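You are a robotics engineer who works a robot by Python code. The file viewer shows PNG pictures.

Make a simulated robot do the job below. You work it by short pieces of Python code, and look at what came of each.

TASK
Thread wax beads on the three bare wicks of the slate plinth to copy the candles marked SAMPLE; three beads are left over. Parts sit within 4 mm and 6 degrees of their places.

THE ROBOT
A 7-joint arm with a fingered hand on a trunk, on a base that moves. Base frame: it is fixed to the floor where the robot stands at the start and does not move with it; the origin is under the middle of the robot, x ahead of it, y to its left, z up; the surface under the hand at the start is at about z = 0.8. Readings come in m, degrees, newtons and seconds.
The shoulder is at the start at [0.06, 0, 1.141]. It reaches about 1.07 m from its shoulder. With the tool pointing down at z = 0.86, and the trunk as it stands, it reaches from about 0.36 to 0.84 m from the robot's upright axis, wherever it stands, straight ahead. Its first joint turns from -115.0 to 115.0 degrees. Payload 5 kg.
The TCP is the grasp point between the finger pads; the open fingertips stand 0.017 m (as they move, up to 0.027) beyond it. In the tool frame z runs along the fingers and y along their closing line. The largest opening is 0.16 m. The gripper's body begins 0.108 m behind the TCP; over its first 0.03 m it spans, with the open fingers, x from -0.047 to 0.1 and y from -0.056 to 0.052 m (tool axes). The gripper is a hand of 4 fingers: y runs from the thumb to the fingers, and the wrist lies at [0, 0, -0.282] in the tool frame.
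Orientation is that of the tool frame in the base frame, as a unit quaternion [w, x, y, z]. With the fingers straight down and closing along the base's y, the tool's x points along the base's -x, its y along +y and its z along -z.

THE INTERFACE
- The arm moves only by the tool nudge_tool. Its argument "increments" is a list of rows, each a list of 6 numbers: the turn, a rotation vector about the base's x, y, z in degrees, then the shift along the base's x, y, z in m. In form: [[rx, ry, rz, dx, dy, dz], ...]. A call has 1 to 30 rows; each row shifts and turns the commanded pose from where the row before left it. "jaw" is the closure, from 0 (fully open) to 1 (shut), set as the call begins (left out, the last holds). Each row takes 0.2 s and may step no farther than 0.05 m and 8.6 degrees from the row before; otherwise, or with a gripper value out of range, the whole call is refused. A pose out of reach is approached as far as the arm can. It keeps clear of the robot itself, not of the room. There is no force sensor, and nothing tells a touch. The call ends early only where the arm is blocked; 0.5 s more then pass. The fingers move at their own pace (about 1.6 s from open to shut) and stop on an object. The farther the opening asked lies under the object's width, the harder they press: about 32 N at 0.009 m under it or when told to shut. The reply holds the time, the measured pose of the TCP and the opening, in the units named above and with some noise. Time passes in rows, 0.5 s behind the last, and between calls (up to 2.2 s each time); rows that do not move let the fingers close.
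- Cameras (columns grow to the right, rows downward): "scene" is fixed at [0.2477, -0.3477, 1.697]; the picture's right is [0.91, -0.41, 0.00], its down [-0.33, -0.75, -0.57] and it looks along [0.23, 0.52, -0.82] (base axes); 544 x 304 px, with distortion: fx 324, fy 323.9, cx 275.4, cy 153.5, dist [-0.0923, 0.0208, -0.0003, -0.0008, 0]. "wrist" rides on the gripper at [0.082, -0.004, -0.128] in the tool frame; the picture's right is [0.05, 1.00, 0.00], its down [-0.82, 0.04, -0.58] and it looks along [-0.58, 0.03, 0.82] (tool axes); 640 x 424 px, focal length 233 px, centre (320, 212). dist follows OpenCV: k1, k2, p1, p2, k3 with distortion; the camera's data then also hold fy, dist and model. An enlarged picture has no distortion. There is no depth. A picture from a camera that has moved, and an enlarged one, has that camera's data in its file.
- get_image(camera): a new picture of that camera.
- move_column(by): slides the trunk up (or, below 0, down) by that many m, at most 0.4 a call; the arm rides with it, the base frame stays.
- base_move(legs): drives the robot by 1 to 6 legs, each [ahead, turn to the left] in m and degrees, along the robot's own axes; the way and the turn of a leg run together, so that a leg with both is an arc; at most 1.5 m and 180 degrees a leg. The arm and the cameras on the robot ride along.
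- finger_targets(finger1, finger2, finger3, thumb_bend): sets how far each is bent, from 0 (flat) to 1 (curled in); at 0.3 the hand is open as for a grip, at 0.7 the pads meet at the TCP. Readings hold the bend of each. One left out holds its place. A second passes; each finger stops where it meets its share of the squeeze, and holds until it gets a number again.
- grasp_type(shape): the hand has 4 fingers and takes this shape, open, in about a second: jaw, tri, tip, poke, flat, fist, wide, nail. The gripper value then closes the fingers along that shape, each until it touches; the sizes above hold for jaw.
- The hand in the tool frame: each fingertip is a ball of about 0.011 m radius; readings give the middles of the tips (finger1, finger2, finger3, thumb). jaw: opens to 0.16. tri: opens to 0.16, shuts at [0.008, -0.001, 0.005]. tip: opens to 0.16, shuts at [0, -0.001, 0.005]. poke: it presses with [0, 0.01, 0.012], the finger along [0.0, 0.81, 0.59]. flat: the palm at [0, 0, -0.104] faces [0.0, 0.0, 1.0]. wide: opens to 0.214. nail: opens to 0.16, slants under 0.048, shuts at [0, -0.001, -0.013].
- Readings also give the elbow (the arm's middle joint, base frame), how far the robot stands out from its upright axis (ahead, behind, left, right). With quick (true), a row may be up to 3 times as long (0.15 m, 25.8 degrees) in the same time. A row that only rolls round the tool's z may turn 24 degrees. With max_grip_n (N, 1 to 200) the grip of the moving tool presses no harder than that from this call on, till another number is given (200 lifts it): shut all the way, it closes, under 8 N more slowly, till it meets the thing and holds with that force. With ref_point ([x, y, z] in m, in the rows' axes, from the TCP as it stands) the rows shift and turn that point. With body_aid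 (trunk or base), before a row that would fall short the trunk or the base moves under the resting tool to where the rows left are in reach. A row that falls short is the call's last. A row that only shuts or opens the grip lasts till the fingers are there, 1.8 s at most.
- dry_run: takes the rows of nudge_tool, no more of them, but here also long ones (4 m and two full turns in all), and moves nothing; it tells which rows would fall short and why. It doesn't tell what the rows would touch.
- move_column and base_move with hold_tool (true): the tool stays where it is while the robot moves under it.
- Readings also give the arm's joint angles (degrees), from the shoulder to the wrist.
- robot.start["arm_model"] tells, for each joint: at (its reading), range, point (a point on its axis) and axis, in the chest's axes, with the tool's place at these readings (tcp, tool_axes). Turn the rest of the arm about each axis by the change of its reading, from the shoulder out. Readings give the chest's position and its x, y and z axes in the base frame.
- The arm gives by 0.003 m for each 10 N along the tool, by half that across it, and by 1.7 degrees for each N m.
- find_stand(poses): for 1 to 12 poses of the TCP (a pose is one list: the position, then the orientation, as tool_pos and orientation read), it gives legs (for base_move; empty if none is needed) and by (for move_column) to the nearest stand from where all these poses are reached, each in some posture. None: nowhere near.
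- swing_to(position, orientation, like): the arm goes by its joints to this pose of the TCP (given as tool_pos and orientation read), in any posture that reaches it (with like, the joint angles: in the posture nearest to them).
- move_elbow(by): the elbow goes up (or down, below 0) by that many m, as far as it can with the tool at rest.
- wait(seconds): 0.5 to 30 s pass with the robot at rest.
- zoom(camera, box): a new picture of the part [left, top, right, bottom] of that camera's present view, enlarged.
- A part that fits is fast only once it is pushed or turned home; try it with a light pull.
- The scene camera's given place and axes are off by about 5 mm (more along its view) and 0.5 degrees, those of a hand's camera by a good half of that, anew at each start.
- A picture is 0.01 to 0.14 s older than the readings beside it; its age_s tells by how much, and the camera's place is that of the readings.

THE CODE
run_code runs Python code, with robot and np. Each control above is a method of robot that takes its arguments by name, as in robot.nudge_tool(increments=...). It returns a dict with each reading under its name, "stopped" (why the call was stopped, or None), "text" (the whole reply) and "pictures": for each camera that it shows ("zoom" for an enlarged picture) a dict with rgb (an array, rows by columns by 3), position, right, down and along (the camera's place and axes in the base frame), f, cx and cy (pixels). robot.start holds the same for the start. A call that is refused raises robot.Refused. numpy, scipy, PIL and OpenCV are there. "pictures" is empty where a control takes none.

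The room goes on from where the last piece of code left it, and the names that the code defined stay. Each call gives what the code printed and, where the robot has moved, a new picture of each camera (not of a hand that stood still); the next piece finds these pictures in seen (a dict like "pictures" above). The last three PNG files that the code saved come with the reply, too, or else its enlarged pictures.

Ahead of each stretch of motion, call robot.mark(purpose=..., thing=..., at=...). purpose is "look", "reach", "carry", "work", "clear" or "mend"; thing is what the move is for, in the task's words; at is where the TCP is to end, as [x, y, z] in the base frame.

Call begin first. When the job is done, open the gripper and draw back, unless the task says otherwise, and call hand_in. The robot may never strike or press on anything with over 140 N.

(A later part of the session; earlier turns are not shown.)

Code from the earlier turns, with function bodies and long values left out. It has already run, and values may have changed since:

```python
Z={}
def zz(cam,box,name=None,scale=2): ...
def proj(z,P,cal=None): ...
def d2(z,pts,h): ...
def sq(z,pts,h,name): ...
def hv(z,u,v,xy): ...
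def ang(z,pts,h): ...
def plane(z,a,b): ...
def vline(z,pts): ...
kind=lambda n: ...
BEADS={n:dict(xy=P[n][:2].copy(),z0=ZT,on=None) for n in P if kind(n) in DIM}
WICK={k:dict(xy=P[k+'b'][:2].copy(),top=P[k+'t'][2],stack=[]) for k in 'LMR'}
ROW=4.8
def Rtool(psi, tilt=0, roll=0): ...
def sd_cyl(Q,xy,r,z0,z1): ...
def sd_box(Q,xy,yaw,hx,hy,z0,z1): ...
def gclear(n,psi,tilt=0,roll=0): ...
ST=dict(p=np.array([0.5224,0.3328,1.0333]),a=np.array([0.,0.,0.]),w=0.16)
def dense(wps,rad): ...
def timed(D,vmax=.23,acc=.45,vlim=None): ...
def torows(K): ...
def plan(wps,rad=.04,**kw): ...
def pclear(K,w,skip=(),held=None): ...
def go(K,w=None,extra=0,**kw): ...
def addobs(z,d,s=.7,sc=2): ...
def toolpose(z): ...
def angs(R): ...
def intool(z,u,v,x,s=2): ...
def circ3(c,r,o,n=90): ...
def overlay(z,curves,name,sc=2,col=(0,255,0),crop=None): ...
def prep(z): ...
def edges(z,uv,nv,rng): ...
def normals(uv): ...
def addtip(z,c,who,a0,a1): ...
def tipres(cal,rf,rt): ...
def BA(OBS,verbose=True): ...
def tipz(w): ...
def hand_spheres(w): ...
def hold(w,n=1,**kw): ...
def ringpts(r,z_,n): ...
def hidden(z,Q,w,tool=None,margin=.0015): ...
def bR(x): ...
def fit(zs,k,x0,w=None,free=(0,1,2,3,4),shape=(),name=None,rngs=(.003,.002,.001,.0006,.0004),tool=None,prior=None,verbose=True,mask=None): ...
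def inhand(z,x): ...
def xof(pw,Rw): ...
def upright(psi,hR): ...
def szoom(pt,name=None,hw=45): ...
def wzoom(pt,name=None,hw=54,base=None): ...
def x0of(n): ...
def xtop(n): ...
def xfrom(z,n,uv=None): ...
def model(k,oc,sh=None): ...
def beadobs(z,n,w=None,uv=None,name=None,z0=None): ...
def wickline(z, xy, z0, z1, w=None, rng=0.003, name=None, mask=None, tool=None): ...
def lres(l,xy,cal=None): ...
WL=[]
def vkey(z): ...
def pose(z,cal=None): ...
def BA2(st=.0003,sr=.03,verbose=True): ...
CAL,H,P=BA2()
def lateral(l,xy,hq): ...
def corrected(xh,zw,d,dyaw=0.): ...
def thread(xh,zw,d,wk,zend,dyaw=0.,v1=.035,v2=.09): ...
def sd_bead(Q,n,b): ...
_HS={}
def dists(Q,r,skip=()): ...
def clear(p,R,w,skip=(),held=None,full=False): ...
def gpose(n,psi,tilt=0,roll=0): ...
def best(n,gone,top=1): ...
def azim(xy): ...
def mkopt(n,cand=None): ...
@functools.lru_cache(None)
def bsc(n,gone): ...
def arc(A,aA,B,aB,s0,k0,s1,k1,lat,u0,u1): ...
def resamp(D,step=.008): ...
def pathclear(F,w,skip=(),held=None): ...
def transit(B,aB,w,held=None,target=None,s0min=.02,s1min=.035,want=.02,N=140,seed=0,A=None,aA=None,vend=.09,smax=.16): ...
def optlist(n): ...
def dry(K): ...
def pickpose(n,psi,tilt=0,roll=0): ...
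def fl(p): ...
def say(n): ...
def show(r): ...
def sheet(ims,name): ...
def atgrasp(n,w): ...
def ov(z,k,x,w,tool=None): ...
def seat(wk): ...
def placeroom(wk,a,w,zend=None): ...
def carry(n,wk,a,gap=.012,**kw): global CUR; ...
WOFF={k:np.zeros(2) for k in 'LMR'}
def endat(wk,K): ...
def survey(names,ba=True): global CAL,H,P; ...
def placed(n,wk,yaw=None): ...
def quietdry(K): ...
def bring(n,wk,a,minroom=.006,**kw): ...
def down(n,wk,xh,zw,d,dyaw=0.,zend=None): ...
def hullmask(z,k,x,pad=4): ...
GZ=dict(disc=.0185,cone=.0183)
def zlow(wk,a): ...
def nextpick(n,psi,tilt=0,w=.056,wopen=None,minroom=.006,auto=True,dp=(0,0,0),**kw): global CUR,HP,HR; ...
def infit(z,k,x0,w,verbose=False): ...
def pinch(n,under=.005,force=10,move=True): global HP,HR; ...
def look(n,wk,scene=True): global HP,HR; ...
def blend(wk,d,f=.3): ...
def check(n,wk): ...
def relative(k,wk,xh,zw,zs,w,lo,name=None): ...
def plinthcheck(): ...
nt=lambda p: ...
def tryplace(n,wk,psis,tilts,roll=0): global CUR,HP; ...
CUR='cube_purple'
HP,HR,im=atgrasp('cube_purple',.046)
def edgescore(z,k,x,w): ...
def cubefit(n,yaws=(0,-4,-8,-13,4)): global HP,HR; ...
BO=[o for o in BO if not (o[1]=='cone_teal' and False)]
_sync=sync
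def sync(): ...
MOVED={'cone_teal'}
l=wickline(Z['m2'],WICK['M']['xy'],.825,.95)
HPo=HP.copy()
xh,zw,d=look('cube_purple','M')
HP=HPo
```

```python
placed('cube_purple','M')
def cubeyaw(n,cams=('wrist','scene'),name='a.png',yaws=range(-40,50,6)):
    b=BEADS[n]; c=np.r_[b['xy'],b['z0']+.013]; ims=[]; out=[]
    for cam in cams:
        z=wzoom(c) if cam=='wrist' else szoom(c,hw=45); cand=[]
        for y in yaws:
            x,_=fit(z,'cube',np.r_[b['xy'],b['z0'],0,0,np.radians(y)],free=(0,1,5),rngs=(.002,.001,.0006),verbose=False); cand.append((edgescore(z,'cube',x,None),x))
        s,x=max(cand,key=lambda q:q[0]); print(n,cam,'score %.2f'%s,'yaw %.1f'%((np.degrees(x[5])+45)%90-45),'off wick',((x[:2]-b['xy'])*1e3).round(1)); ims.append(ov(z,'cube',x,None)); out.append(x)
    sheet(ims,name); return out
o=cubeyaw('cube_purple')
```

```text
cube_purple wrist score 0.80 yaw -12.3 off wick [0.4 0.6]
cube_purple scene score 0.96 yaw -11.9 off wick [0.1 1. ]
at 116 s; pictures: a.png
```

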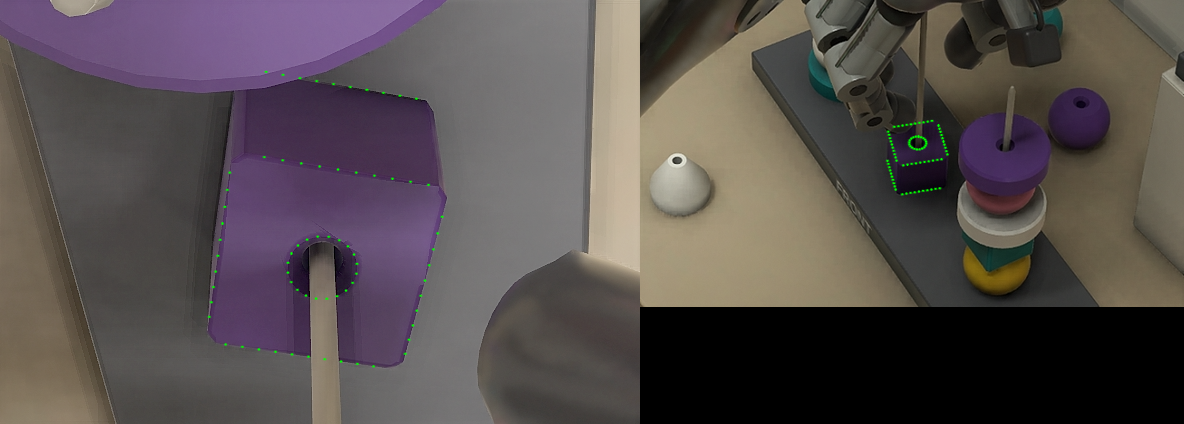

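```python
BEADS['cube_purple'].update(yaw=-12.1,xy=WICK['M']['xy']+[.0003,.0007])
fp=intool(Z['e1'],1015,647,.0394); fd=intool(Z['e1'],1000,532,.039); print('flat finger PIP',fp,'DIP',fd)
_hand=hand_spheres; F1FLAT=False
def hand_spheres(w):
    S=_hand(w)
    if not F1FLAT: return S
    S=S[~((S[:,4]==0)&(S[:,0]>.018))]; add=[]
    ch=[(.038,-.105,.013),(fp[1],fp[2],.0135),(fd[1],fd[2],.0125),(.121,-.012,.0115)]
    for a,b in zip(ch[:-1],ch[1:]):
        for t in np.linspace(0,1,6): y,z_,r=np.array(a)*(1-t)+np.array(b)*t; add.append((.03,y,z_,r,0))
    return np.r_[S,add]
def setflat(v):
    global F1FLAT
    F1FLAT=v; _HS.clear()
setflat(True)
cM=WICK['M']['xy']
def turnpose(psi,tilt,roll,off,gh):
    R=Rtool(psi,tilt,roll); f=np.array([-np.cos(np.radians(psi)),-np.sin(np.radians(psi))])
    return np.r_[cM+f*off,H['pl']+gh]-R@np.array([0,-.0005,.005]),R
res=[]
for psi0 in(-19,-15,-12,-8,-5):
  for tilt in(28,32,36,40,45):
    for off in(0,.003,.006):
      for gh in(.016,.019):
        D={}
        for dp_ in(0,8.5,17):
            p,R=turnpose(psi0+dp_,tilt,0,off,gh)
            for k,v in clear(p,R,.043 if dp_!=8.5 else .027,skip=('cube_purple',),full=True).items(): D[k]=min(D.get(k,1),v)
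        pl=D.pop('plinth'); s=sorted((v,k) for k,v in D.items())[:3]
        if pl>.002: res.append((round(s[0][0]*1e3,1),psi0,tilt,off,gh,round(pl*1e3,1),[(round(v*1e3),k) for v,k in s]))
for r_ in sorted(res,reverse=True)[:14]: print(*r_)
```

```text
flat finger PIP [ 0.0394  0.0812 -0.0584] DIP [ 0.039   0.1082 -0.0243]
0.2 -12 36 0.006 0.019 3.6 [(0, 'ball_white'), (0, 'disc_teal'), (3, 'disc_white2')]
-0.3 -12 32 0.006 0.019 6.0 [(0, 'ball_white'), (0, 'disc_white2'), (2, 'disc_teal')]
-0.6 -12 32 0.006 0.016 3.0 [(-1, 'ball_white'), (0, 'disc_white2'), (0, 'disc_teal')]
-1.2 -12 28 0.006 0.019 7.6 [(-1, 'disc_white2'), (-1, 'ball_white'), (3, 'wickL')]
-2.2 -12 36 0.003 0.019 3.6 [(-2, 'ball_white'), (-1, 'disc_teal'), (0, 'disc_white2')]
-2.3 -8 32 0.006 0.019 6.0 [(-2, 'disc_white2'), (2, 'cube_teal'), (3, 'ball_pink1')]
-2.4 -15 36 0.006 0.019 3.6 [(-2, 'ball_white'), (0, 'disc_teal'), (2, 'wickL')]
-2.6 -8 36 0.006 0.019 3.6 [(-3, 'disc_white2'), (3, 'disc_teal'), (3, 'ball_white')]
-2.6 -12 32 0.003 0.019 6.0 [(-3, 'ball_white'), (-2, 'disc_white2'), (1, 'disc_teal')]
-2.7 -15 32 0.006 0.019 6.0 [(-3, 'ball_white'), (1, 'wickL'), (1, 'disc_teal')]
-2.8 -12 28 0.003 0.019 7.6 [(-3, 'ball_white'), (-2, 'disc_white2'), (2, 'ball_pink1')]
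-2.9 -12 32 0.003 0.016 3.0 [(-3, 'ball_white'), (-3, 'disc_white2'), (-1, 'disc_teal')]
-2.9 -15 28 0.006 0.019 7.6 [(-3, 'ball_white'), (1, 'disc_white2'), (2, 'wickL')]
-3.0 -15 32 0.006 0.016 3.0 [(-3, 'ball_white'), (-1, 'disc_teal'), (1, 'wickL')]
at 116 s; pictures: none, as the robot has not moved
```

```python
setflat(False)
ex=np.array([np.cos(np.radians(ROW)),np.sin(np.radians(ROW))]); ey=np.array([-ex[1],ex[0]])
def pushpose(xf,s,ty=.106):   # the thumb's back xf in front of the wick's axis, s along the row
    return np.r_[cM-ex*(xf+ty)+ey*s,H['pl']+.0205]
aP=np.array([90+ROW,0,0.]); pB=pushpose(.0235,-.006); print(pB,clear(pB,Rtool(*aP),.16,full=False))
best_=None
for seed in range(3):
    K=transit(pB,aP,.16,target='cube_purple',s0min=.0,s1min=.03,want=.016,seed=seed)
    if best_ is None or len(K)<len(best_): best_=K
K=best_; print(K.round(3)); print([round(pathclear(K[i:i+1],min(.16,.028+.016*i))[0][0]*1e3) for i in range(len(K))],[round(c*1e3) for c in pathclear(K,.16)[0]]); print(quietdry(K))
```

```text
[0.4525 0.3093 0.8373] (np.float64(0.004499999999999959), 'plinth')
path [0.    0.042 0.052 0.079 0.025 0.353 0.975] 9 rows, top 0.949 least room 4.5 mm to plinth at [ 0.452  0.309  0.837 94.8    0.     0.   ]
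path [0.    0.075 0.036 0.107 0.029 0.059 0.997] 9 rows, top 0.965 least room 4.5 mm to plinth at [ 0.452  0.309  0.837 94.8    0.     0.   ]
path [0.    0.061 0.03  0.09  0.028 0.097 1.   ] 9 rows, top 0.951 least room 4.5 mm to plinth at [ 0.452  0.309  0.837 94.8    0.     0.   ]
[[ 0.582  0.326  0.917 84.907 12.911 -1.74 ]
 [ 0.58   0.324  0.925 84.907 12.911 -1.74 ]
 [ 0.566  0.311  0.94  84.907 12.911 -1.74 ]
 [ 0.532  0.295  0.949 85.275 12.431 -1.676]
 [ 0.49   0.294  0.941 89.068  7.481 -1.008]
 [ 0.459  0.305  0.916 93.3    1.958 -0.264]
 [ 0.452  0.309  0.883 94.8    0.     0.   ]
 [ 0.452  0.309  0.858 94.8    0.     0.   ]
 [ 0.452  0.309  0.843 94.8    0.     0.   ]
 [ 0.452  0.309  0.837 94.8    0.     0.   ]]
[9, 17, 18, 20, 26, 36, 40, 19, 9, 4] [9, 17, 35, 27, 19, 20, 24, 10, 7, 4]
True
at 116 s; pictures: scene, wrist
```

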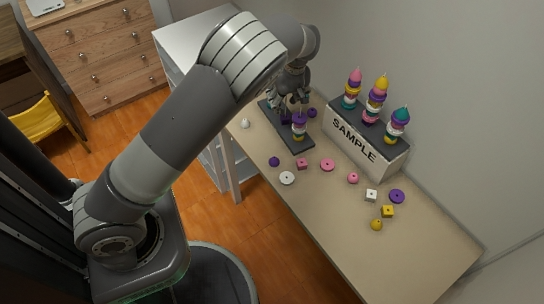

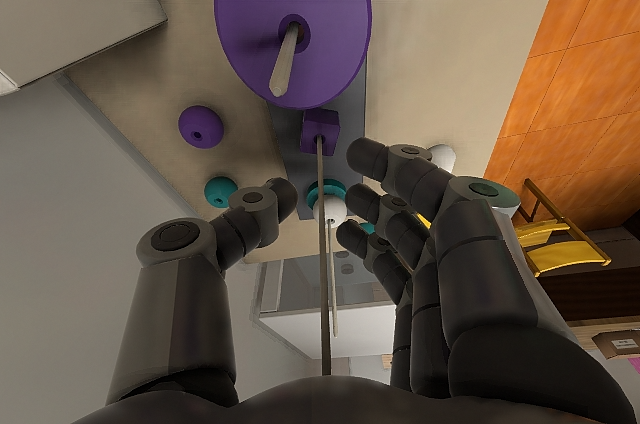

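```python
K=transit(pB,aP,.16,target='cube_purple',s0min=.085,s1min=.05,want=.024)
print([round(pathclear(K[i:i+1],min(.16,.028+.014*i))[0][0]*1e3) for i in range(len(K))],[round(c*1e3) for c in pathclear(K,.16)[0]])
assert min(pathclear(resamp(K[2:-4],.005),w_)[0].min() for w_ in(.05,.1,.16))>.008 and quietdry(K)
robot.mark(purpose='mend',thing='purple cube bead',at=fl(pB)); go(K,w=.16,max_grip_n=10)
def seecube(name='a.png'):
    b=BEADS['cube_purple']; c=np.r_[b['xy'],b['z0']+.013]; z=wzoom(c+np.r_[-ex*.008,0]); tp,tR=toolpose(z); cand=[]
    for dy in(0,4,8,13):
        x,_=fit(z,'cube',np.r_[b['xy'],b['z0'],0,0,np.radians(b['yaw']+dy)],w=.16,free=(0,1,5),rngs=(.0025,.0015,.001),verbose=False)
        x,_=fit(z,'cube',x,w=.16,free=(0,1,2,5),rngs=(.001,.0006),verbose=False); cand.append((edgescore(z,'cube',x,.16),x))
    s,x=max(cand,key=lambda q:q[0]); hp,_=inhand(z,x); b['yaw']=float(np.degrees(x[5]))
    print('score %.2f yaw %.1f'%(s,b['yaw']),'cube in tool',(hp*1e3).round(2),'thumb',ST['r']['fingertips'][3])
    sheet([ov(z,'cube',x,.16),szoom(c,hw=30)['rgb']],name); return hp
hp=seecube()
```

```text
path [0.085 0.041 0.05  0.151 0.048 0.111 1.   ] 12 rows, top 1.022 least room 4.5 mm to plinth at [ 0.452  0.309  0.837 94.8    0.     0.   ]
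[9, 18, 25, 32, 36, 38, 33, 32, 32, 27, 11, 7, 4] [9, 18, 43, 68, 70, 47, 25, 24, 23, 24, 11, 7, 4]
cmd [0.4525 0.3093 0.8373] [94.8  0.   0. ] 12 rows
t 119.4 None tool [0.4528, 0.3118, 0.8352] w 0.1592 tips [[0.0916, 0.0065], [0.0906, 0.0062], [0.0908, 0.007], [-0.0926, 0.0045]] J [-10.1, 41.7, 34.5, 112.1, -48.7, 43.9, -127.8]
score 0.76 yaw -12.2 cube in tool [  -4.66 -129.79   16.71] thumb [0.0004, -0.0926, 0.0045]
at 119 s; pictures: scene, wrist, a.png
```

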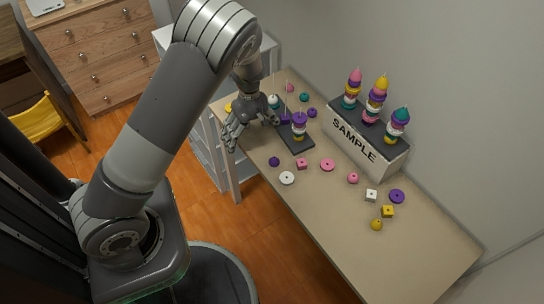

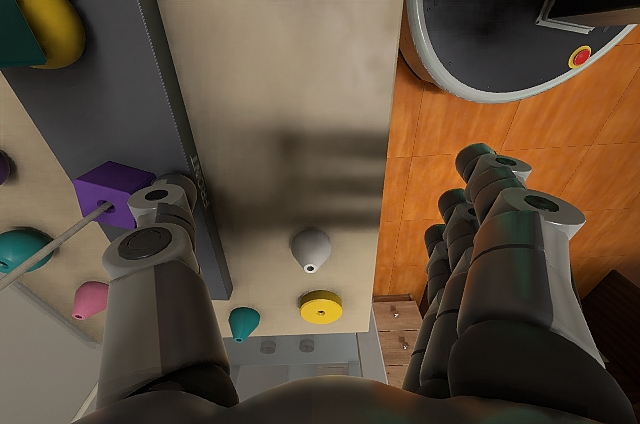

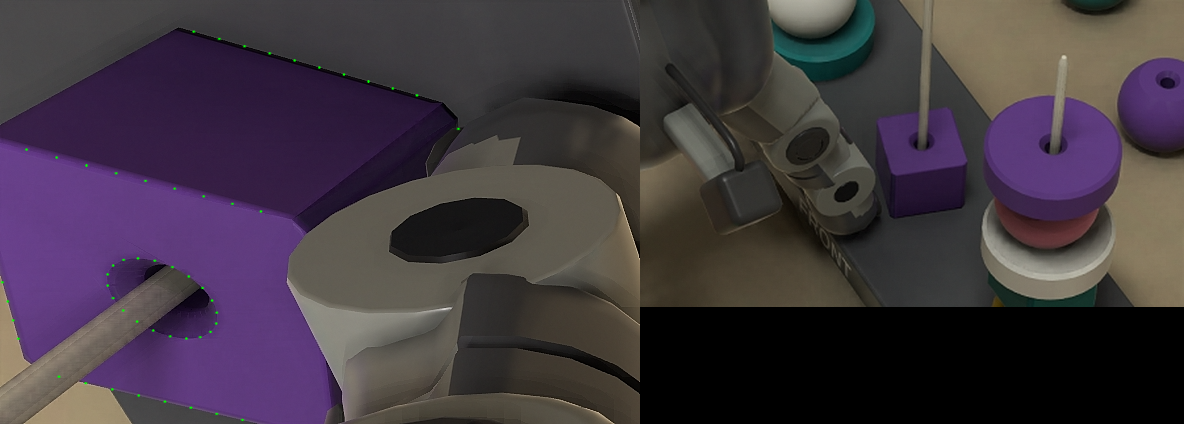

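```python
def seecube(name='a.png'):
    b=BEADS['cube_purple']; c=np.r_[b['xy'],b['z0']+.013]; ims=[]; ys=[]
    for cam in('wrist','scene'):
        z=wzoom(c+np.r_[-ex*.004,0],hw=66) if cam=='wrist' else szoom(c,hw=30); cand=[]; tool=(ST['p'],Rtool(*ST['a']))
        for dy in(0,4,8,13):
            x,_=fit(z,'cube',np.r_[b['xy'],b['z0'],0,0,np.radians(b['yaw']+dy)],w=.16,tool=tool,free=(0,1,5),rngs=(.0025,.0015,.001),verbose=False)
            if cam=='wrist': x,_=fit(z,'cube',x,w=.16,free=(0,1,2,5),rngs=(.0015,.001,.0006),verbose=False)
            cand.append((edgescore(z,'cube',x,None),x))
        s,x=max(cand,key=lambda q:q[0]); ys.append(np.degrees(x[5])); ims.append(ov(z,'cube',x,.16,tool))
        print(cam,'score %.2f yaw %.1f'%(s,ys[-1]),('in tool',(inhand(z,x)[0]*1e3).round(2)) if cam=='wrist' else ('off wick (front, row)',((x[:2]-cM)@np.c_[ex,ey]*1e3).round(2)))
    b['yaw']=float(np.mean(ys)); sheet(ims,name)
p1=ST['p']+np.r_[ex*.003-ey*.003,.002]; p2=ST['p']+np.r_[ex*.008-ey*.0058,.002]
robot.mark(purpose='mend',thing='purple cube bead',at=fl(p2))
go(plan([(p1,aP),(p2,aP)],rad=.001,vmax=.008,acc=.05)); seecube()
```

```text
cmd [0.4609 0.3042 0.8393] [94.8  0.   0. ] 8 rows
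t 121.2 None tool [0.4599, 0.3056, 0.8388] w 0.1592 tips [[0.0916, 0.0065], [0.0906, 0.0062], [0.0908, 0.007], [-0.0926, 0.0045]] J [-8.8, 41.6, 34.7, 111.6, -48.5, 44.6, -129.5]
wrist score 0.50 yaw -9.4 ('in tool', array([ -10.95, -123.26,   20.3 ]))
scene score 0.79 yaw -9.2 ('off wick (front, row)', array([1.66, 0.53]))
at 121 s; pictures: scene, wrist, a.png
```

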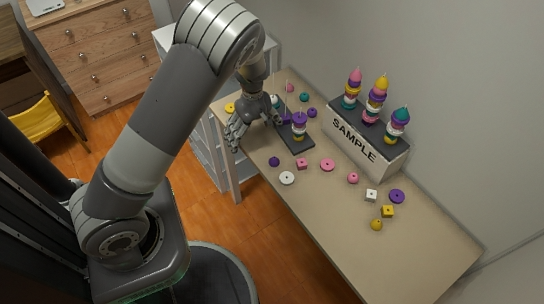

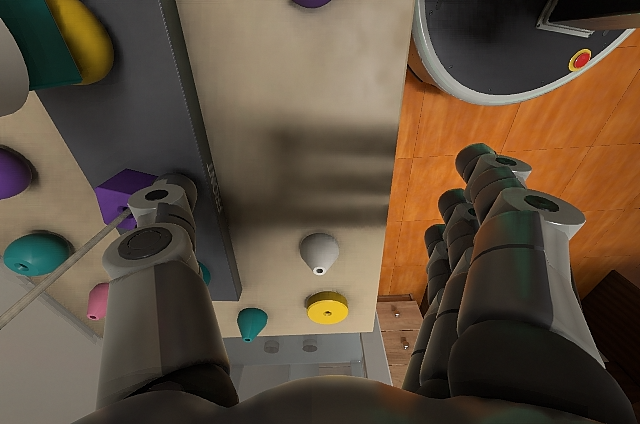

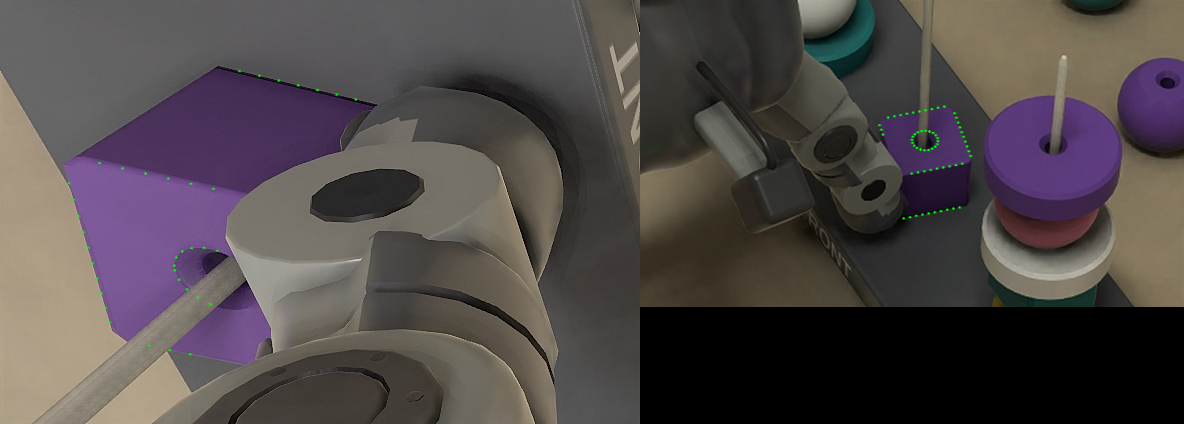

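```python
p2=ST['p']+np.r_[ex*.0023-ey*.0018,0]
robot.mark(purpose='mend',thing='purple cube bead',at=fl(p2))
go(plan([(p2,aP)],vmax=.005,acc=.05)); seecube()
```

```text
cmd [0.4634 0.3026 0.8393] [94.8  0.   0. ] 4 rows
t 122.2 None tool [0.4628, 0.3035, 0.8392] w 0.1592 tips [[0.0916, 0.0065], [0.0906, 0.0062], [0.0908, 0.007], [-0.0923, 0.0037]] J [-8.5, 41.7, 34.7, 111.4, -48.5, 44.7, -130.0]
wrist score 0.48 yaw 3.6 ('in tool', array([ -13.15, -120.46,   20.  ]))
scene score 0.79 yaw 3.6 ('off wick (front, row)', array([2.12, 0.16]))
at 122 s; pictures: scene, wrist, a.png
```

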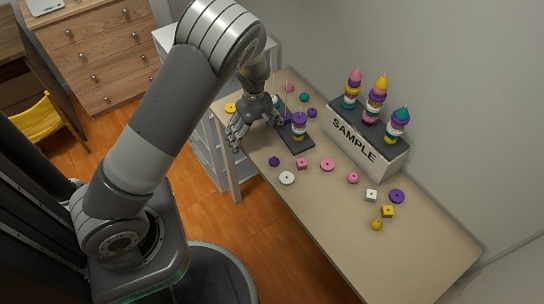

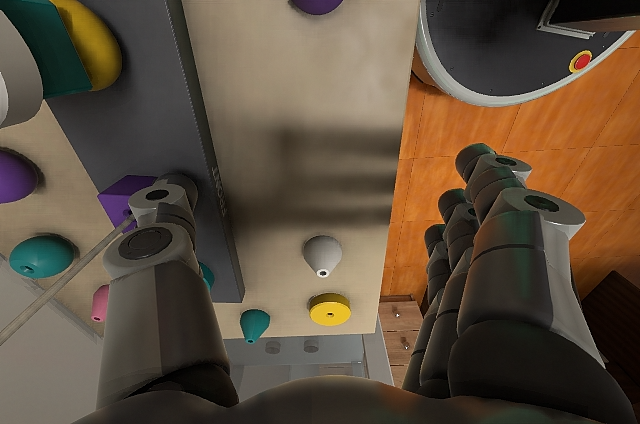

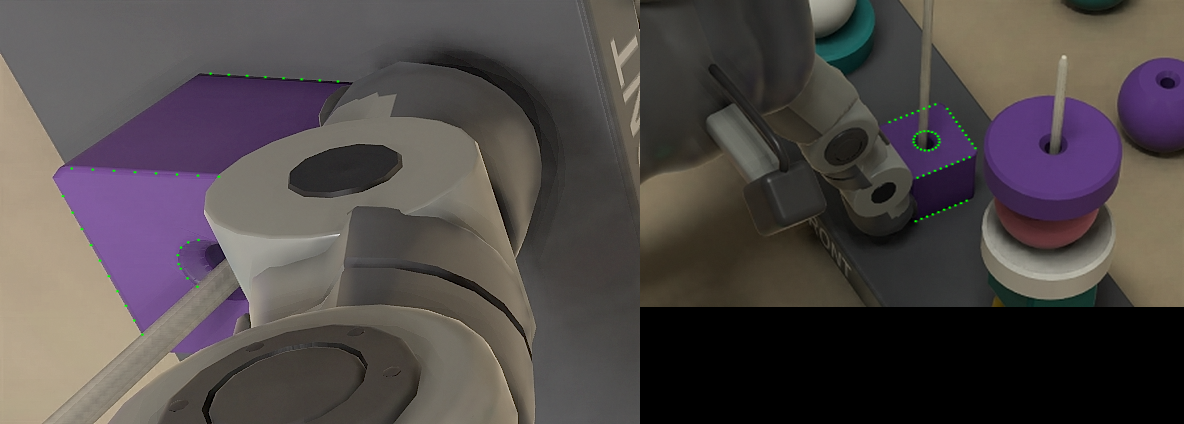

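```python
optlist('disc_pink')
p2=ST['p']+np.r_[-ex*.014,.022]
robot.mark(purpose='clear',thing='purple cube bead',at=fl(p2))
go(plan([(ST['p']+np.r_[-ex*.007,.001],aP),(p2,aP)],rad=.006,vmax=.06)); seecube(); plinthcheck()
```

```text
disc_pink tilt 0 -235:1 -230:3 -225:6 -220:7 -215:2 -25:2 -20:6 -15:10 -10:15 -5:17 0:16 5:16 10:11 15:7 20:2 60:2 65:2 70:1
cmd [0.4494 0.3015 0.8613] [94.8  0.   0. ] 4 rows
t 123.4 None tool [0.4486, 0.3025, 0.8605] w 0.1592 tips [[0.0916, 0.0065], [0.0906, 0.0062], [0.0908, 0.007], [-0.0923, 0.0037]] J [-7.6, 38.4, 36.6, 113.6, -47.1, 45.9, -130.3]
wrist score 0.49 yaw 3.7 ('in tool', array([ -11.9 , -134.61,   41.66]))
scene score 0.93 yaw 3.6 ('off wick (front, row)', array([2.09, 0.18]))
wicks against the map in the scene picture, mm: ['L -0.06 (n36)', 'M -0.10 (n40)', 'R 0.09 (n40)']
at 123 s; pictures: scene, wrist, a.png
```

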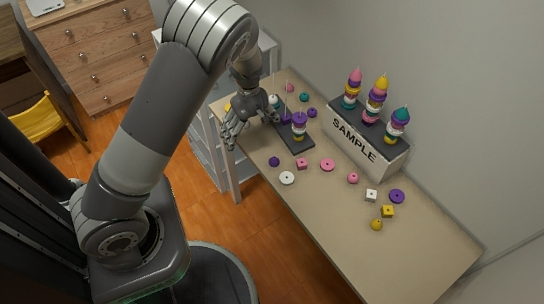

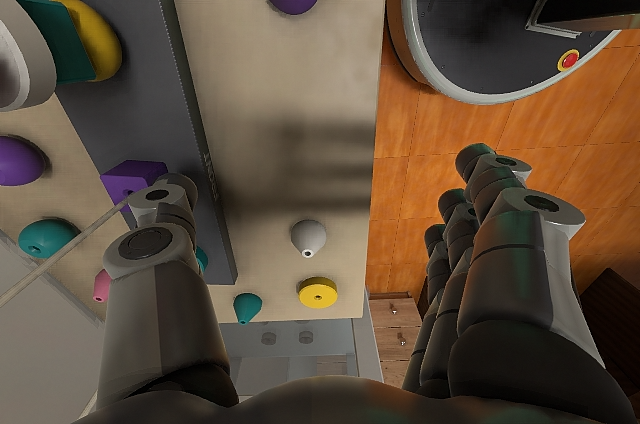

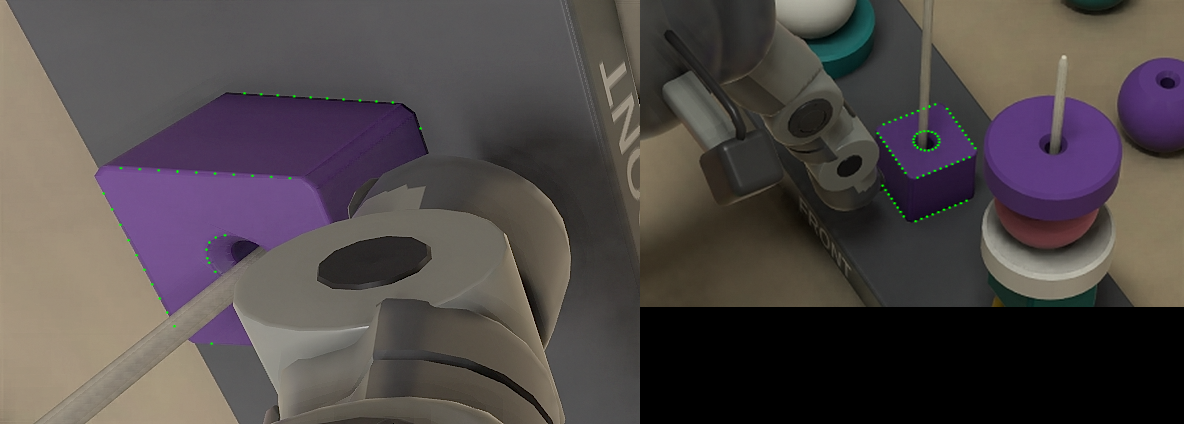

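```python
def reach(n,psi,tilt=0,w=.059,dp=(0,0,0),auto=True,roll=0,**kw):
    global HP,HR,CUR
    pB,aB=pickpose(n,psi,tilt); pB=pB+dp; w0=ST['w']
    K=transit(pB,aB,w,target=n,s1min=.03,**kw)
    cs=[pathclear(resamp(K[i:i+2],.005),ww,(n,))[0].min() for i in range(len(K)-1) for ww in(max(w,w0-.014*i),w)]; print('least room with the closing fingers %.1f'%(min(cs)*1e3))
    assert min(cs)>.008 and quietdry(K)
    robot.mark(purpose='reach',thing=say(n),at=fl(pB)); go(K,w=w); CUR=n
    HP,HR,im=atgrasp(n,w); ims=[im]; c=HP+HR[:,2]*(-.005+HP[2])
    if auto and abs(c[0])<.003 and abs(c[1])<.003 and (kind(n)!='disc' or HP[2]<.0182): ims.append(pinch(n))
    else: print('NOT PINCHED',c)
    sheet(ims,'a.png')
GZ['disc']=.0185
reach('disc_pink',-2,s0min=.005,want=.025,dp=(-.0005,.0005,.0002))
```

```text
path [ 0.005  0.2    0.03   0.216 -0.018  0.     1.   ] 17 rows, top 1.013 least room 17.6 mm to box at [ 0.633  0.11   0.82  -2.     0.     0.   ]
least room with the closing fingers 17.6
cmd [0.6334 0.1104 0.82  ] [-2.  0.  0.] 17 rows
t 127.2 None tool [0.6334, 0.11, 0.8194] w 0.0596 tips [[0.0395, 0.006], [0.0402, 0.0056], [0.0394, 0.0062], [-0.0416, 0.0037]] J [1.1, 47.1, 16.2, 95.2, -30.8, 47.1, -75.7]
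bead in the open hand (mm) [-0.92 -0.16 17.46] foot at (command frame) [0.6343 0.1103 0.8025] map [0.6338 0.1094] yaw 0.0
t 128.9 None tool [0.6336, 0.11, 0.8193] w 0.0432 tips [[0.0288, 0.0052], [0.0338, 0.0058], [0.0288, 0.0054], [-0.032, 0.0032]] J [1.1, 47.1, 16.2, 95.2, -30.8, 47.0, -75.8]
held at (mm) [-0.81  1.7  16.83] lean about tool x,y [1.57 0.04] yaw 0.0
at 129 s; pictures: scene, wrist, a.png
```

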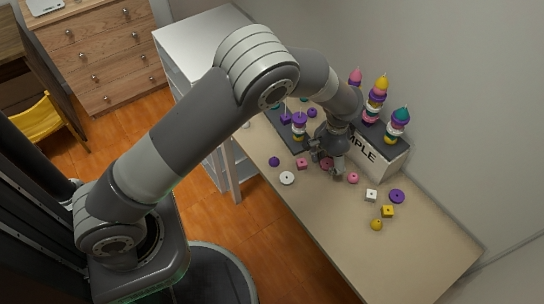

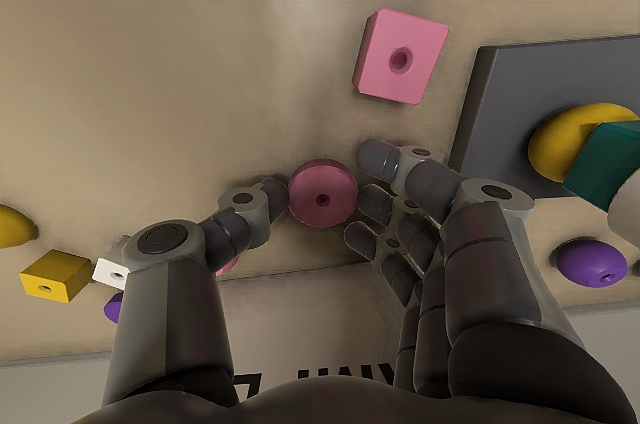

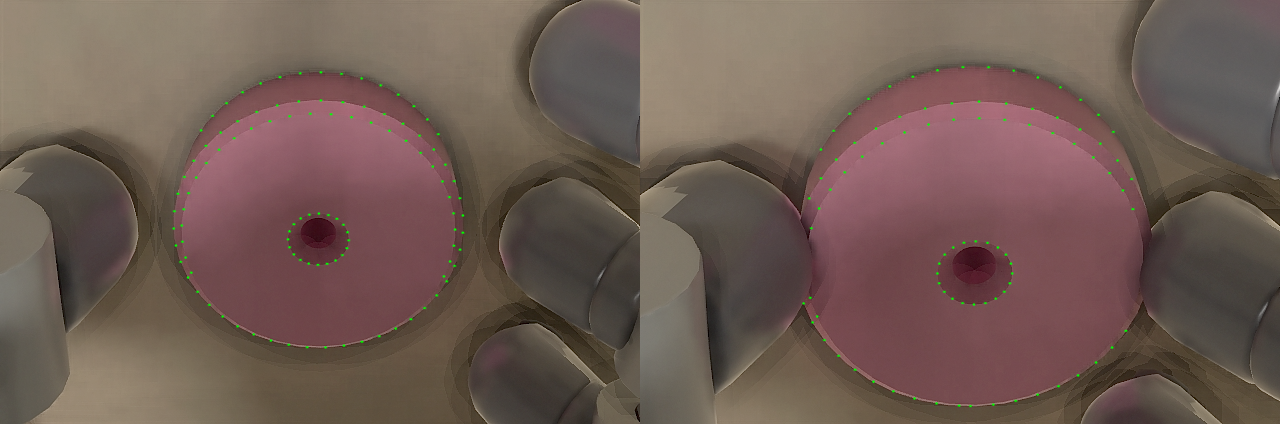

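```python
SETTLE=np.array([0,-.001,.001]); WOFF['M']=np.array([-.0002,-.0008])
xh,zw,d=bring('disc_pink','M',[-60,0,-.3])
```

```text
room at the wick (37, 'wickL')
path [0.03  0.173 0.004 0.069 0.002 0.    1.   ] 13 rows, top 1.071 least room 13.0 mm to wickM at [  0.58    0.326   1.044 -60.      0.     -0.3  ]
cmd [0.5797 0.3257 1.0444] [-60.    0.   -0.3] 13 rows
t 131.9 None tool [0.5786, 0.3263, 1.0435] w 0.0426 tips [[0.0305, 0.0058], [0.0331, 0.0068], [0.0315, 0.0058], [-0.0338, 0.004]] J [-24.7, 32.1, 11.0, 82.5, -28.6, 77.8, -15.4]
disc foot [0.5799 0.3265 1.0238] tilt rx,ry [-0.03 -0.22] yaw -57.7 med px 0.12 n 176 []
 reading-cmd [-0.6  1.6 -2.2] in hand [-1.01  0.19 18.33] foot over tip 11.5
 wrist: wick-bead 1.45 mm along [0.828  0.5608] (map 0.74) n 40 len 114 dia 3.6
 scene: wick-bead -0.55 mm along [-0.8938  0.4484] (map -1.14) n 24 dia 3.3 bead shift [ 0.1 -1.3]
 => [1.1 0.9] map: [ 1.11 -0.32] lines 2
 wick in the command frame - map [ 0.56 -0.32]
at 132 s; pictures: scene, wrist, a.png
```

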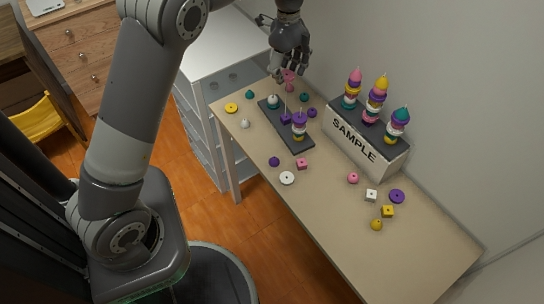

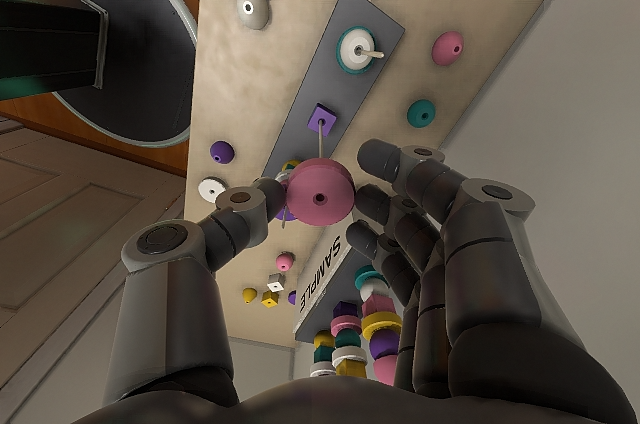

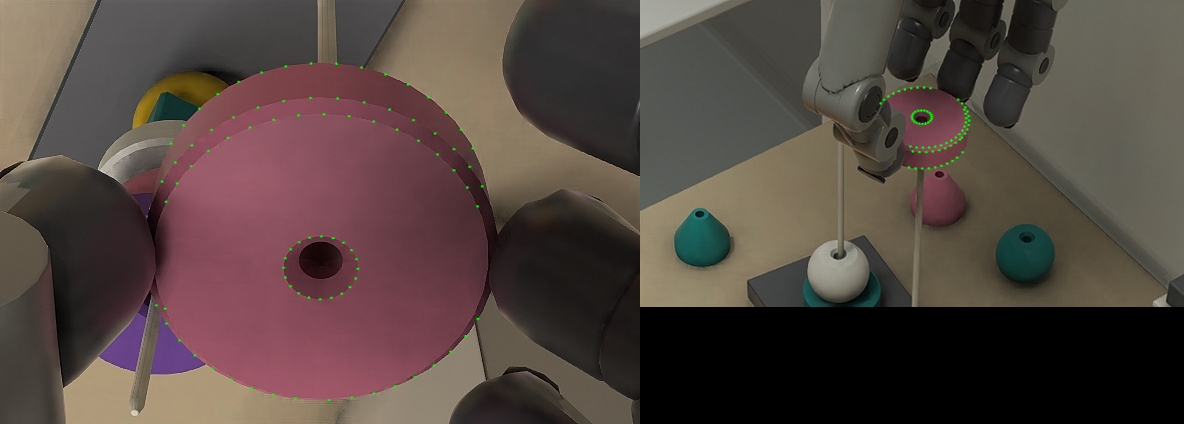

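```python
x=down('disc_pink','M',xh,zw,blend('M',d,.3),zend=WICK['M']['top']-.097)
placed('disc_pink','M'); optlist('ball_teal'); optlist('ball_purple')
```

```text
room 37.0 wickL
cmd [0.5806 0.3264 0.9176] [-60.0002  -0.1306  -0.1244] 11 rows
t 134.4 None tool [0.5808, 0.3283, 0.9171] w 0.0426 tips [[0.0305, 0.0058], [0.0331, 0.0068], [0.0315, 0.0058], [-0.0351, 0.0036]] J [-25.0, 40.8, 10.4, 87.8, -25.3, 60.8, -8.2]
moved in the pinch (mm) [ 0.01 -0.05  0.1 ] lean [ 0.3 -0.3] yaw -57.6 foot over seat 56.4
ball_teal tilt 0 -5:1 0:3 5:4 10:4 15:4 20:5 25:6 30:7 35:5 40:3 45:1 60:1
ball_teal tilt 10 -25:1 5:2 10:7 15:8 20:8 25:9 30:9 35:8 40:7 45:5 50:3 55:5 60:8 65:4
ball_teal tilt -10 -225:2 -220:3 -215:3 -210:4 -205:1 -135:3
ball_purple tilt 0 -105:3 -100:8 -95:9 -90:10 -85:11 -80:10 -75:10 -70:11 -65:10 -60:8 -55:5 -50:1 -25:1 -20:3 -15:4 50:1 55:5 60:4 65:4 70:5
ball_purple tilt 10 -115:3 -110:4 -105:4 -100:5 -95:7 -90:9 -85:11 -80:11 -75:11 -70:12 -65:10 -60:6 -55:2 -20:2 -15:4 70:1
ball_purple tilt -10 -230:1 -225:2 -220:2 -215:3 -210:3 -35:3 -30:3 50:2 55:5 60:8 65:9 70:8 75:6 80:3 85:2
at 134 s; pictures: scene, wrist, a.png
```

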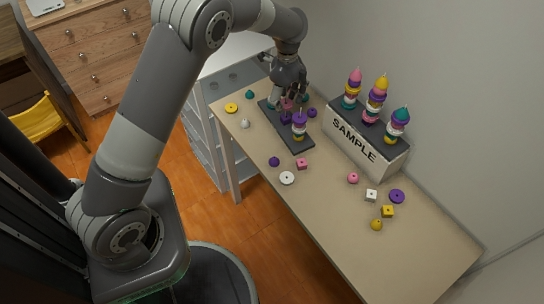

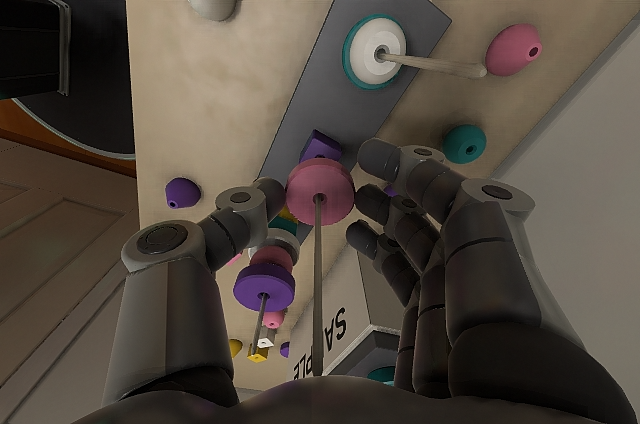

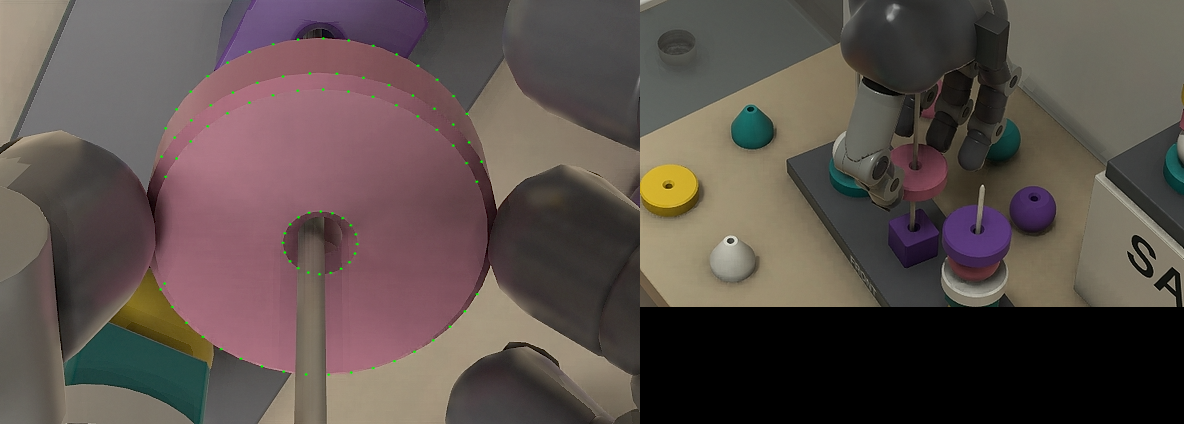

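```python
WOFF.update(M=np.array([-.0006,-.001]),L=np.array([-.0002,-.001]),R=np.array([0,-.0006]))
def room(n,psi,tilt,w,top=3):
    p,a=pickpose(n,psi,tilt); D=clear(p+np.outer([0,.015,.03,.05,.08,.12,.16],[0,0,1]),Rtool(*a),w,skip=(n,),full=True)
    return [(round(v*1e3,1),k) for v,k in sorted((float(v),k) for k,v in D.items())[:top]]
for t in(4,7,10):
    for a in(22,27,32): print(t,a,room('ball_teal',a,t,.047,4))
```

```text
4 22 [(8.0, 'cone_pink'), (15.1, 'wall'), (15.2, 'ball_purple'), (27.5, 'plinth')]
4 27 [(8.0, 'cone_pink'), (16.0, 'wall'), (18.9, 'ball_purple'), (23.9, 'wickM')]
4 32 [(8.1, 'cone_pink'), (17.2, 'wall'), (20.9, 'plinth'), (22.3, 'wickM')]
7 22 [(8.1, 'cone_pink'), (14.5, 'ball_purple'), (21.9, 'wickM'), (22.7, 'wall')]
7 27 [(8.3, 'cone_pink'), (17.1, 'wickM'), (18.1, 'ball_purple'), (23.0, 'plinth')]
7 32 [(8.6, 'cone_pink'), (14.9, 'wickM'), (19.9, 'plinth'), (22.2, 'ball_purple')]
10 22 [(9.0, 'cone_pink'), (14.4, 'ball_purple'), (16.8, 'wickM'), (26.2, 'plinth')]
10 27 [(9.4, 'cone_pink'), (10.8, 'wickM'), (17.9, 'ball_purple'), (22.6, 'plinth')]
10 32 [(7.9, 'wickM'), (9.8, 'cone_pink'), (19.5, 'plinth'), (21.9, 'ball_purple')]
at 134 s; pictures: none, as the robot has not moved
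```

```python
nextpick('ball_teal',27,tilt=4,w=.048,wopen=.055,dp=(-.0006,-.0015,.0002),minroom=.005)
o=cubeyaw('cube_purple',cams=('scene',),name='b.png',yaws=(-6,0,5,10,16))
```

```text
path [0.046 0.203 0.03  0.224 0.001 0.    1.   ] 17 rows, top 1.077 least room 7.0 mm to wickM at [  0.581   0.326   0.918 -60.     -0.131  -0.124]
room apart from the bead let go 7.0 wickM
t 135.4 None tool [0.5807, 0.3282, 0.9176] w 0.0538 tips [[0.0385, 0.0052], [0.0376, 0.0067], [0.0378, 0.0063], [-0.0393, 0.0037]] J [-25.0, 40.7, 10.4, 87.9, -25.2, 60.8, -8.2]
cmd [0.6979 0.4067 0.823 ] [27.  4.  0.] 17 rows
t 139.2 None tool [0.6979, 0.4076, 0.8228] w 0.0474 tips [[0.0345, 0.0063], [0.035, 0.0059], [0.0332, 0.0058], [-0.0356, 0.0045]] J [-23.2, 68.9, 22.1, 51.1, -43.5, 70.0, -93.6]
bead in the open hand (mm) [ 0.96 -0.11 20.14] foot at (command frame) [0.6984 0.4068 0.8028] map [0.699  0.4079] yaw 0.0
t 140.3 None tool [0.6979, 0.4076, 0.8232] w 0.0341 tips [[0.0251, 0.0062], [0.0302, 0.0055], [0.0269, 0.0054], [-0.0268, 0.0025]] J [-23.2, 68.8, 22.1, 51.2, -43.5, 70.0, -93.6]
held at (mm) [ 1.16  1.65 19.89] lean about tool x,y [2.65 0.17] yaw -0.0
cube_purple scene score 0.39 yaw 4.5 off wick [ 0.5 -0.3]
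at 140 s; pictures: scene, wrist, a.png, b.png
```

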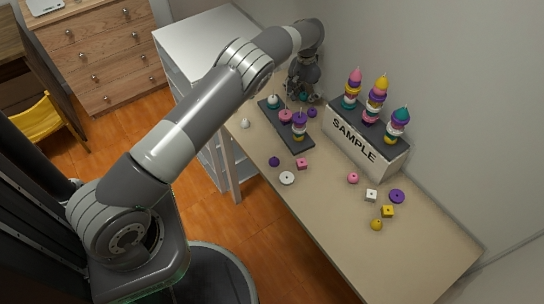

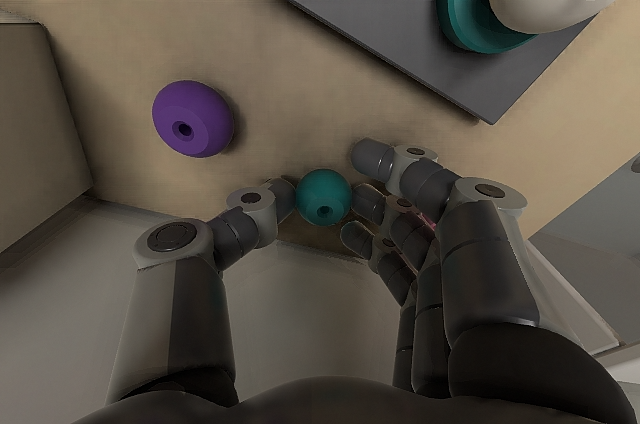

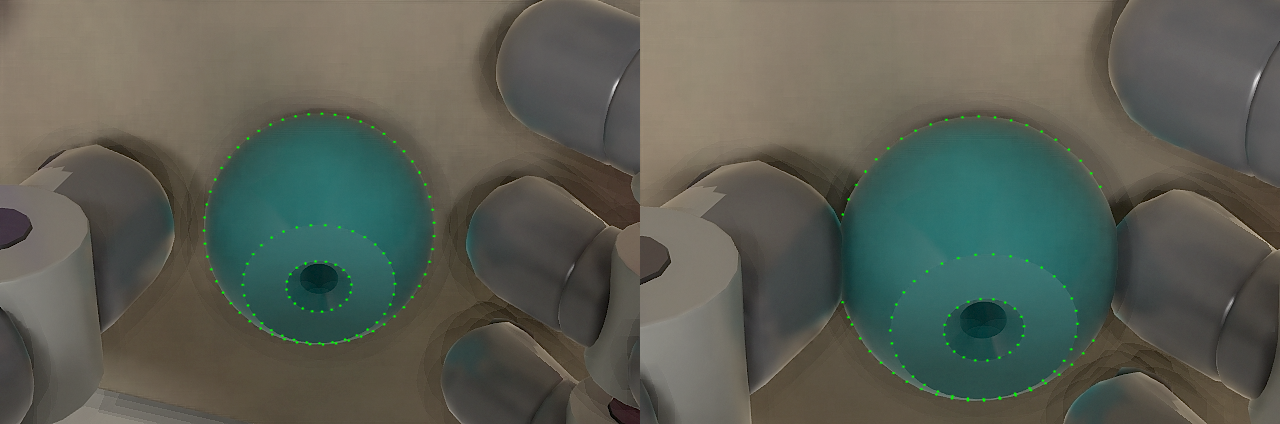

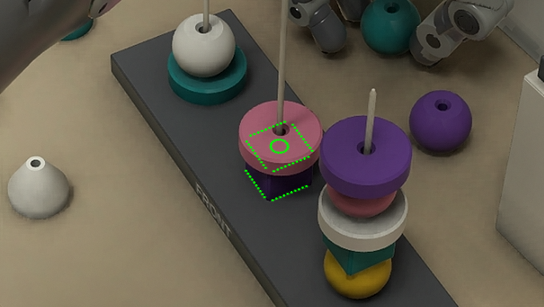

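```python
BEADS['cube_purple']['yaw']=4.5
_b=BEADS['ball_teal']['on']; optlist('disc_white1')
xh,zw,d=bring('ball_teal','M',[-65,4,-1.2])
```

```text
disc_white1 tilt 0 -225:1 -220:4 -215:9 -210:13 -205:16 -200:13 -195:11 -190:7 -185:5 -180:5 -175:4 -170:4 -165:5 -160:5 -155:6 -150:9 -145:12 -140:14 -135:10 -130:6 -125:1 20:1 60:1 65:4 70:8 75:12
room at the wick (40, 'wickL')
path [0.03  0.122 0.004 0.068 0.003 0.    1.   ] 17 rows, top 1.068 least room 12.8 mm to cone_pink at [ 0.698  0.407  0.823 27.     4.     0.   ]
cmd [0.5793 0.325  1.0475] [-65.    4.   -1.2] 17 rows
t 144.1 None tool [0.5792, 0.325, 1.0462] w 0.0314 tips [[0.0271, 0.006], [0.0298, 0.0071], [0.0264, 0.0051], [-0.0274, 0.0049]] J [-29.7, 31.3, 6.3, 82.9, -30.3, 77.6, -8.4]
ball foot [0.5804 0.3262 1.0239] tilt rx,ry [-0.84 -0.04] yaw -92.1 med px 0.14 n 189 []
 reading-cmd [-1.   1.1 -2.5] in hand [ 0.81  1.51 21.18] foot over tip 11.7
 wrist: wick-bead -0.23 mm along [0.8576 0.5143] (map 0.49) n 40 len 137 dia 3.6
 scene: wick-bead 0.81 mm along [-0.8938  0.4484] (map -0.51) n 29 dia 3.3 bead shift [1.7 0.4]
 => [-0.6   0.55] map: [0.57 0.  ] lines 2
 wick in the command frame - map [-0.26 -0.42]
at 144 s; pictures: scene, wrist, a.png
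```

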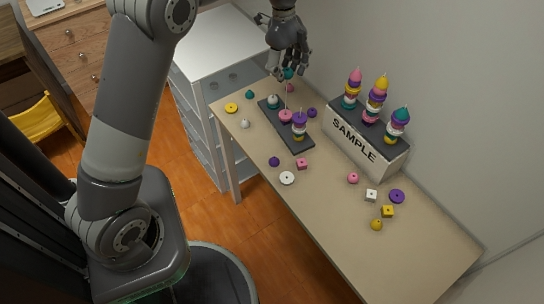

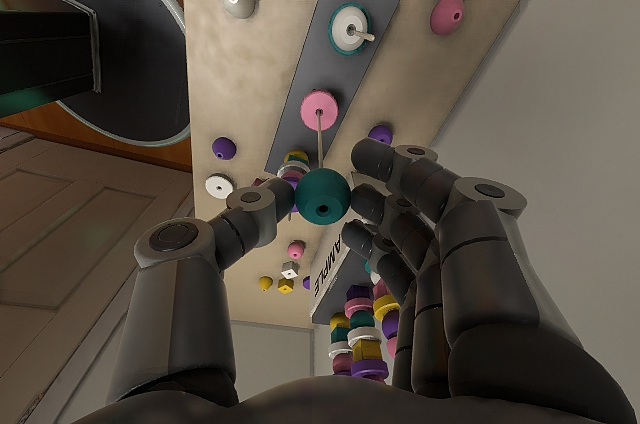

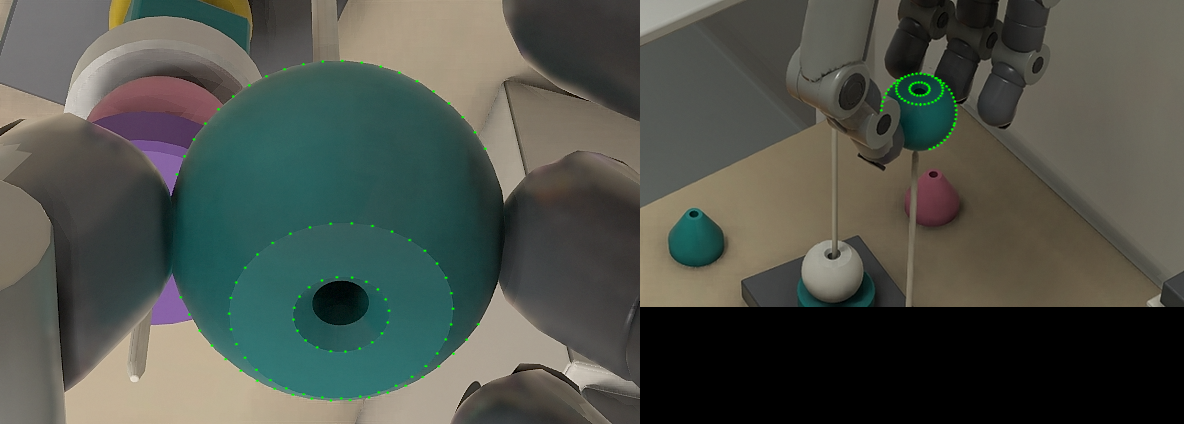

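```python
x=down('ball_teal','M',xh,zw,blend('M',d,.55),zend=WICK['M']['top']-.096)
placed('ball_teal','M')
for t in(0,-7): print('now',t,room('cube_pink',-100.8,t,.044))
sv=BEADS.pop('disc_white1')
for a in(-190.8,-100.8,-10.8,79.2):
    for t in(0,7,-7,14,-14): print('without white1',a,t,room('cube_pink',a,t,.044,2))
BEADS['disc_white1']=sv
print([(a,room('disc_white1',a,0,.058,2)) for a in(-145,-141,-137)])
```

```text
room 40.4 wickL
cmd [0.5785 0.3249 0.9186] [-65.0201   3.224   -1.5184] 11 rows
t 146.8 None tool [0.5781, 0.3267, 0.9185] w 0.0314 tips [[0.0271, 0.006], [0.0298, 0.0071], [0.0283, 0.0058], [-0.0274, 0.0049]] J [-29.2, 39.5, 6.4, 89.5, -25.6, 59.1, -0.5]
moved in the pinch (mm) [-0.17 -0.    0.18] lean [ 0.2 -0. ] yaw -92.1 foot over seat 40.5
now 0 [(-3.8, 'disc_purple1'), (-1.0, 'wickR'), (9.0, 'disc_white1')]
now -7 [(9.0, 'disc_white1'), (9.9, 'disc_purple1'), (12.7, 'wickR')]
without white1 -190.8 0 [(-6.0, 'disc_white2'), (-6.0, 'disc_purple1')]
without white1 -190.8 7 [(-6.0, 'disc_purple1'), (-6.0, 'disc_white2')]
without white1 -190.8 -7 [(-4.5, 'disc_white2'), (-3.3, 'disc_purple1')]
without white1 -190.8 14 [(-6.7, 'disc_purple1'), (-6.7, 'disc_white2')]
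without white1 -190.8 -14 [(-0.3, 'disc_white2'), (1.0, 'disc_purple1')]
without white1 -100.8 0 [(-3.8, 'disc_purple1'), (-1.0, 'wickR')]
without white1 -100.8 7 [(-13.4, 'disc_purple1'), (-3.5, 'wickR')]
without white1 -100.8 -7 [(9.9, 'disc_purple1'), (12.7, 'wickR')]
without white1 -100.8 14 [(-20.7, 'disc_purple1'), (-4.5, 'ball_pink1')]
without white1 -100.8 -14 [(17.7, 'plinth'), (27.6, 'disc_purple1')]
without white1 -10.8 0 [(-3.4, 'disc_purple1'), (-2.9, 'disc_white2')]
without white1 -10.8 7 [(-4.1, 'disc_purple1'), (-4.1, 'disc_white2')]
without white1 -10.8 -7 [(-4.0, 'disc_purple1'), (-3.3, 'disc_white2')]
without white1 -10.8 14 [(-4.0, 'disc_white2'), (-3.7, 'disc_purple1')]
without white1 -10.8 -14 [(-4.1, 'disc_purple1'), (-4.1, 'disc_white2')]
without white1 79.2 0 [(11.9, 'plinth'), (12.9, 'cone_purple')]
without white1 79.2 7 [(12.2, 'plinth'), (15.8, 'cone_purple')]
without white1 79.2 -7 [(9.8, 'disc_purple1'), (11.7, 'cone_purple')]
without white1 79.2 14 [(14.8, 'plinth'), (19.7, 'cone_purple')]
without white1 79.2 -14 [(-2.2, 'disc_purple1'), (0.1, 'wickR')]
[(-145, [(12.9, 'cone_purple'), (18.4, 'cube_pink')]), (-141, [(14.9, 'cube_pink'), (15.2, 'cone_purple')]), (-137, [(11.5, 'cube_pink'), (17.5, 'cone_purple')])]
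at 147 s; pictures: scene, wrist, a.png
```

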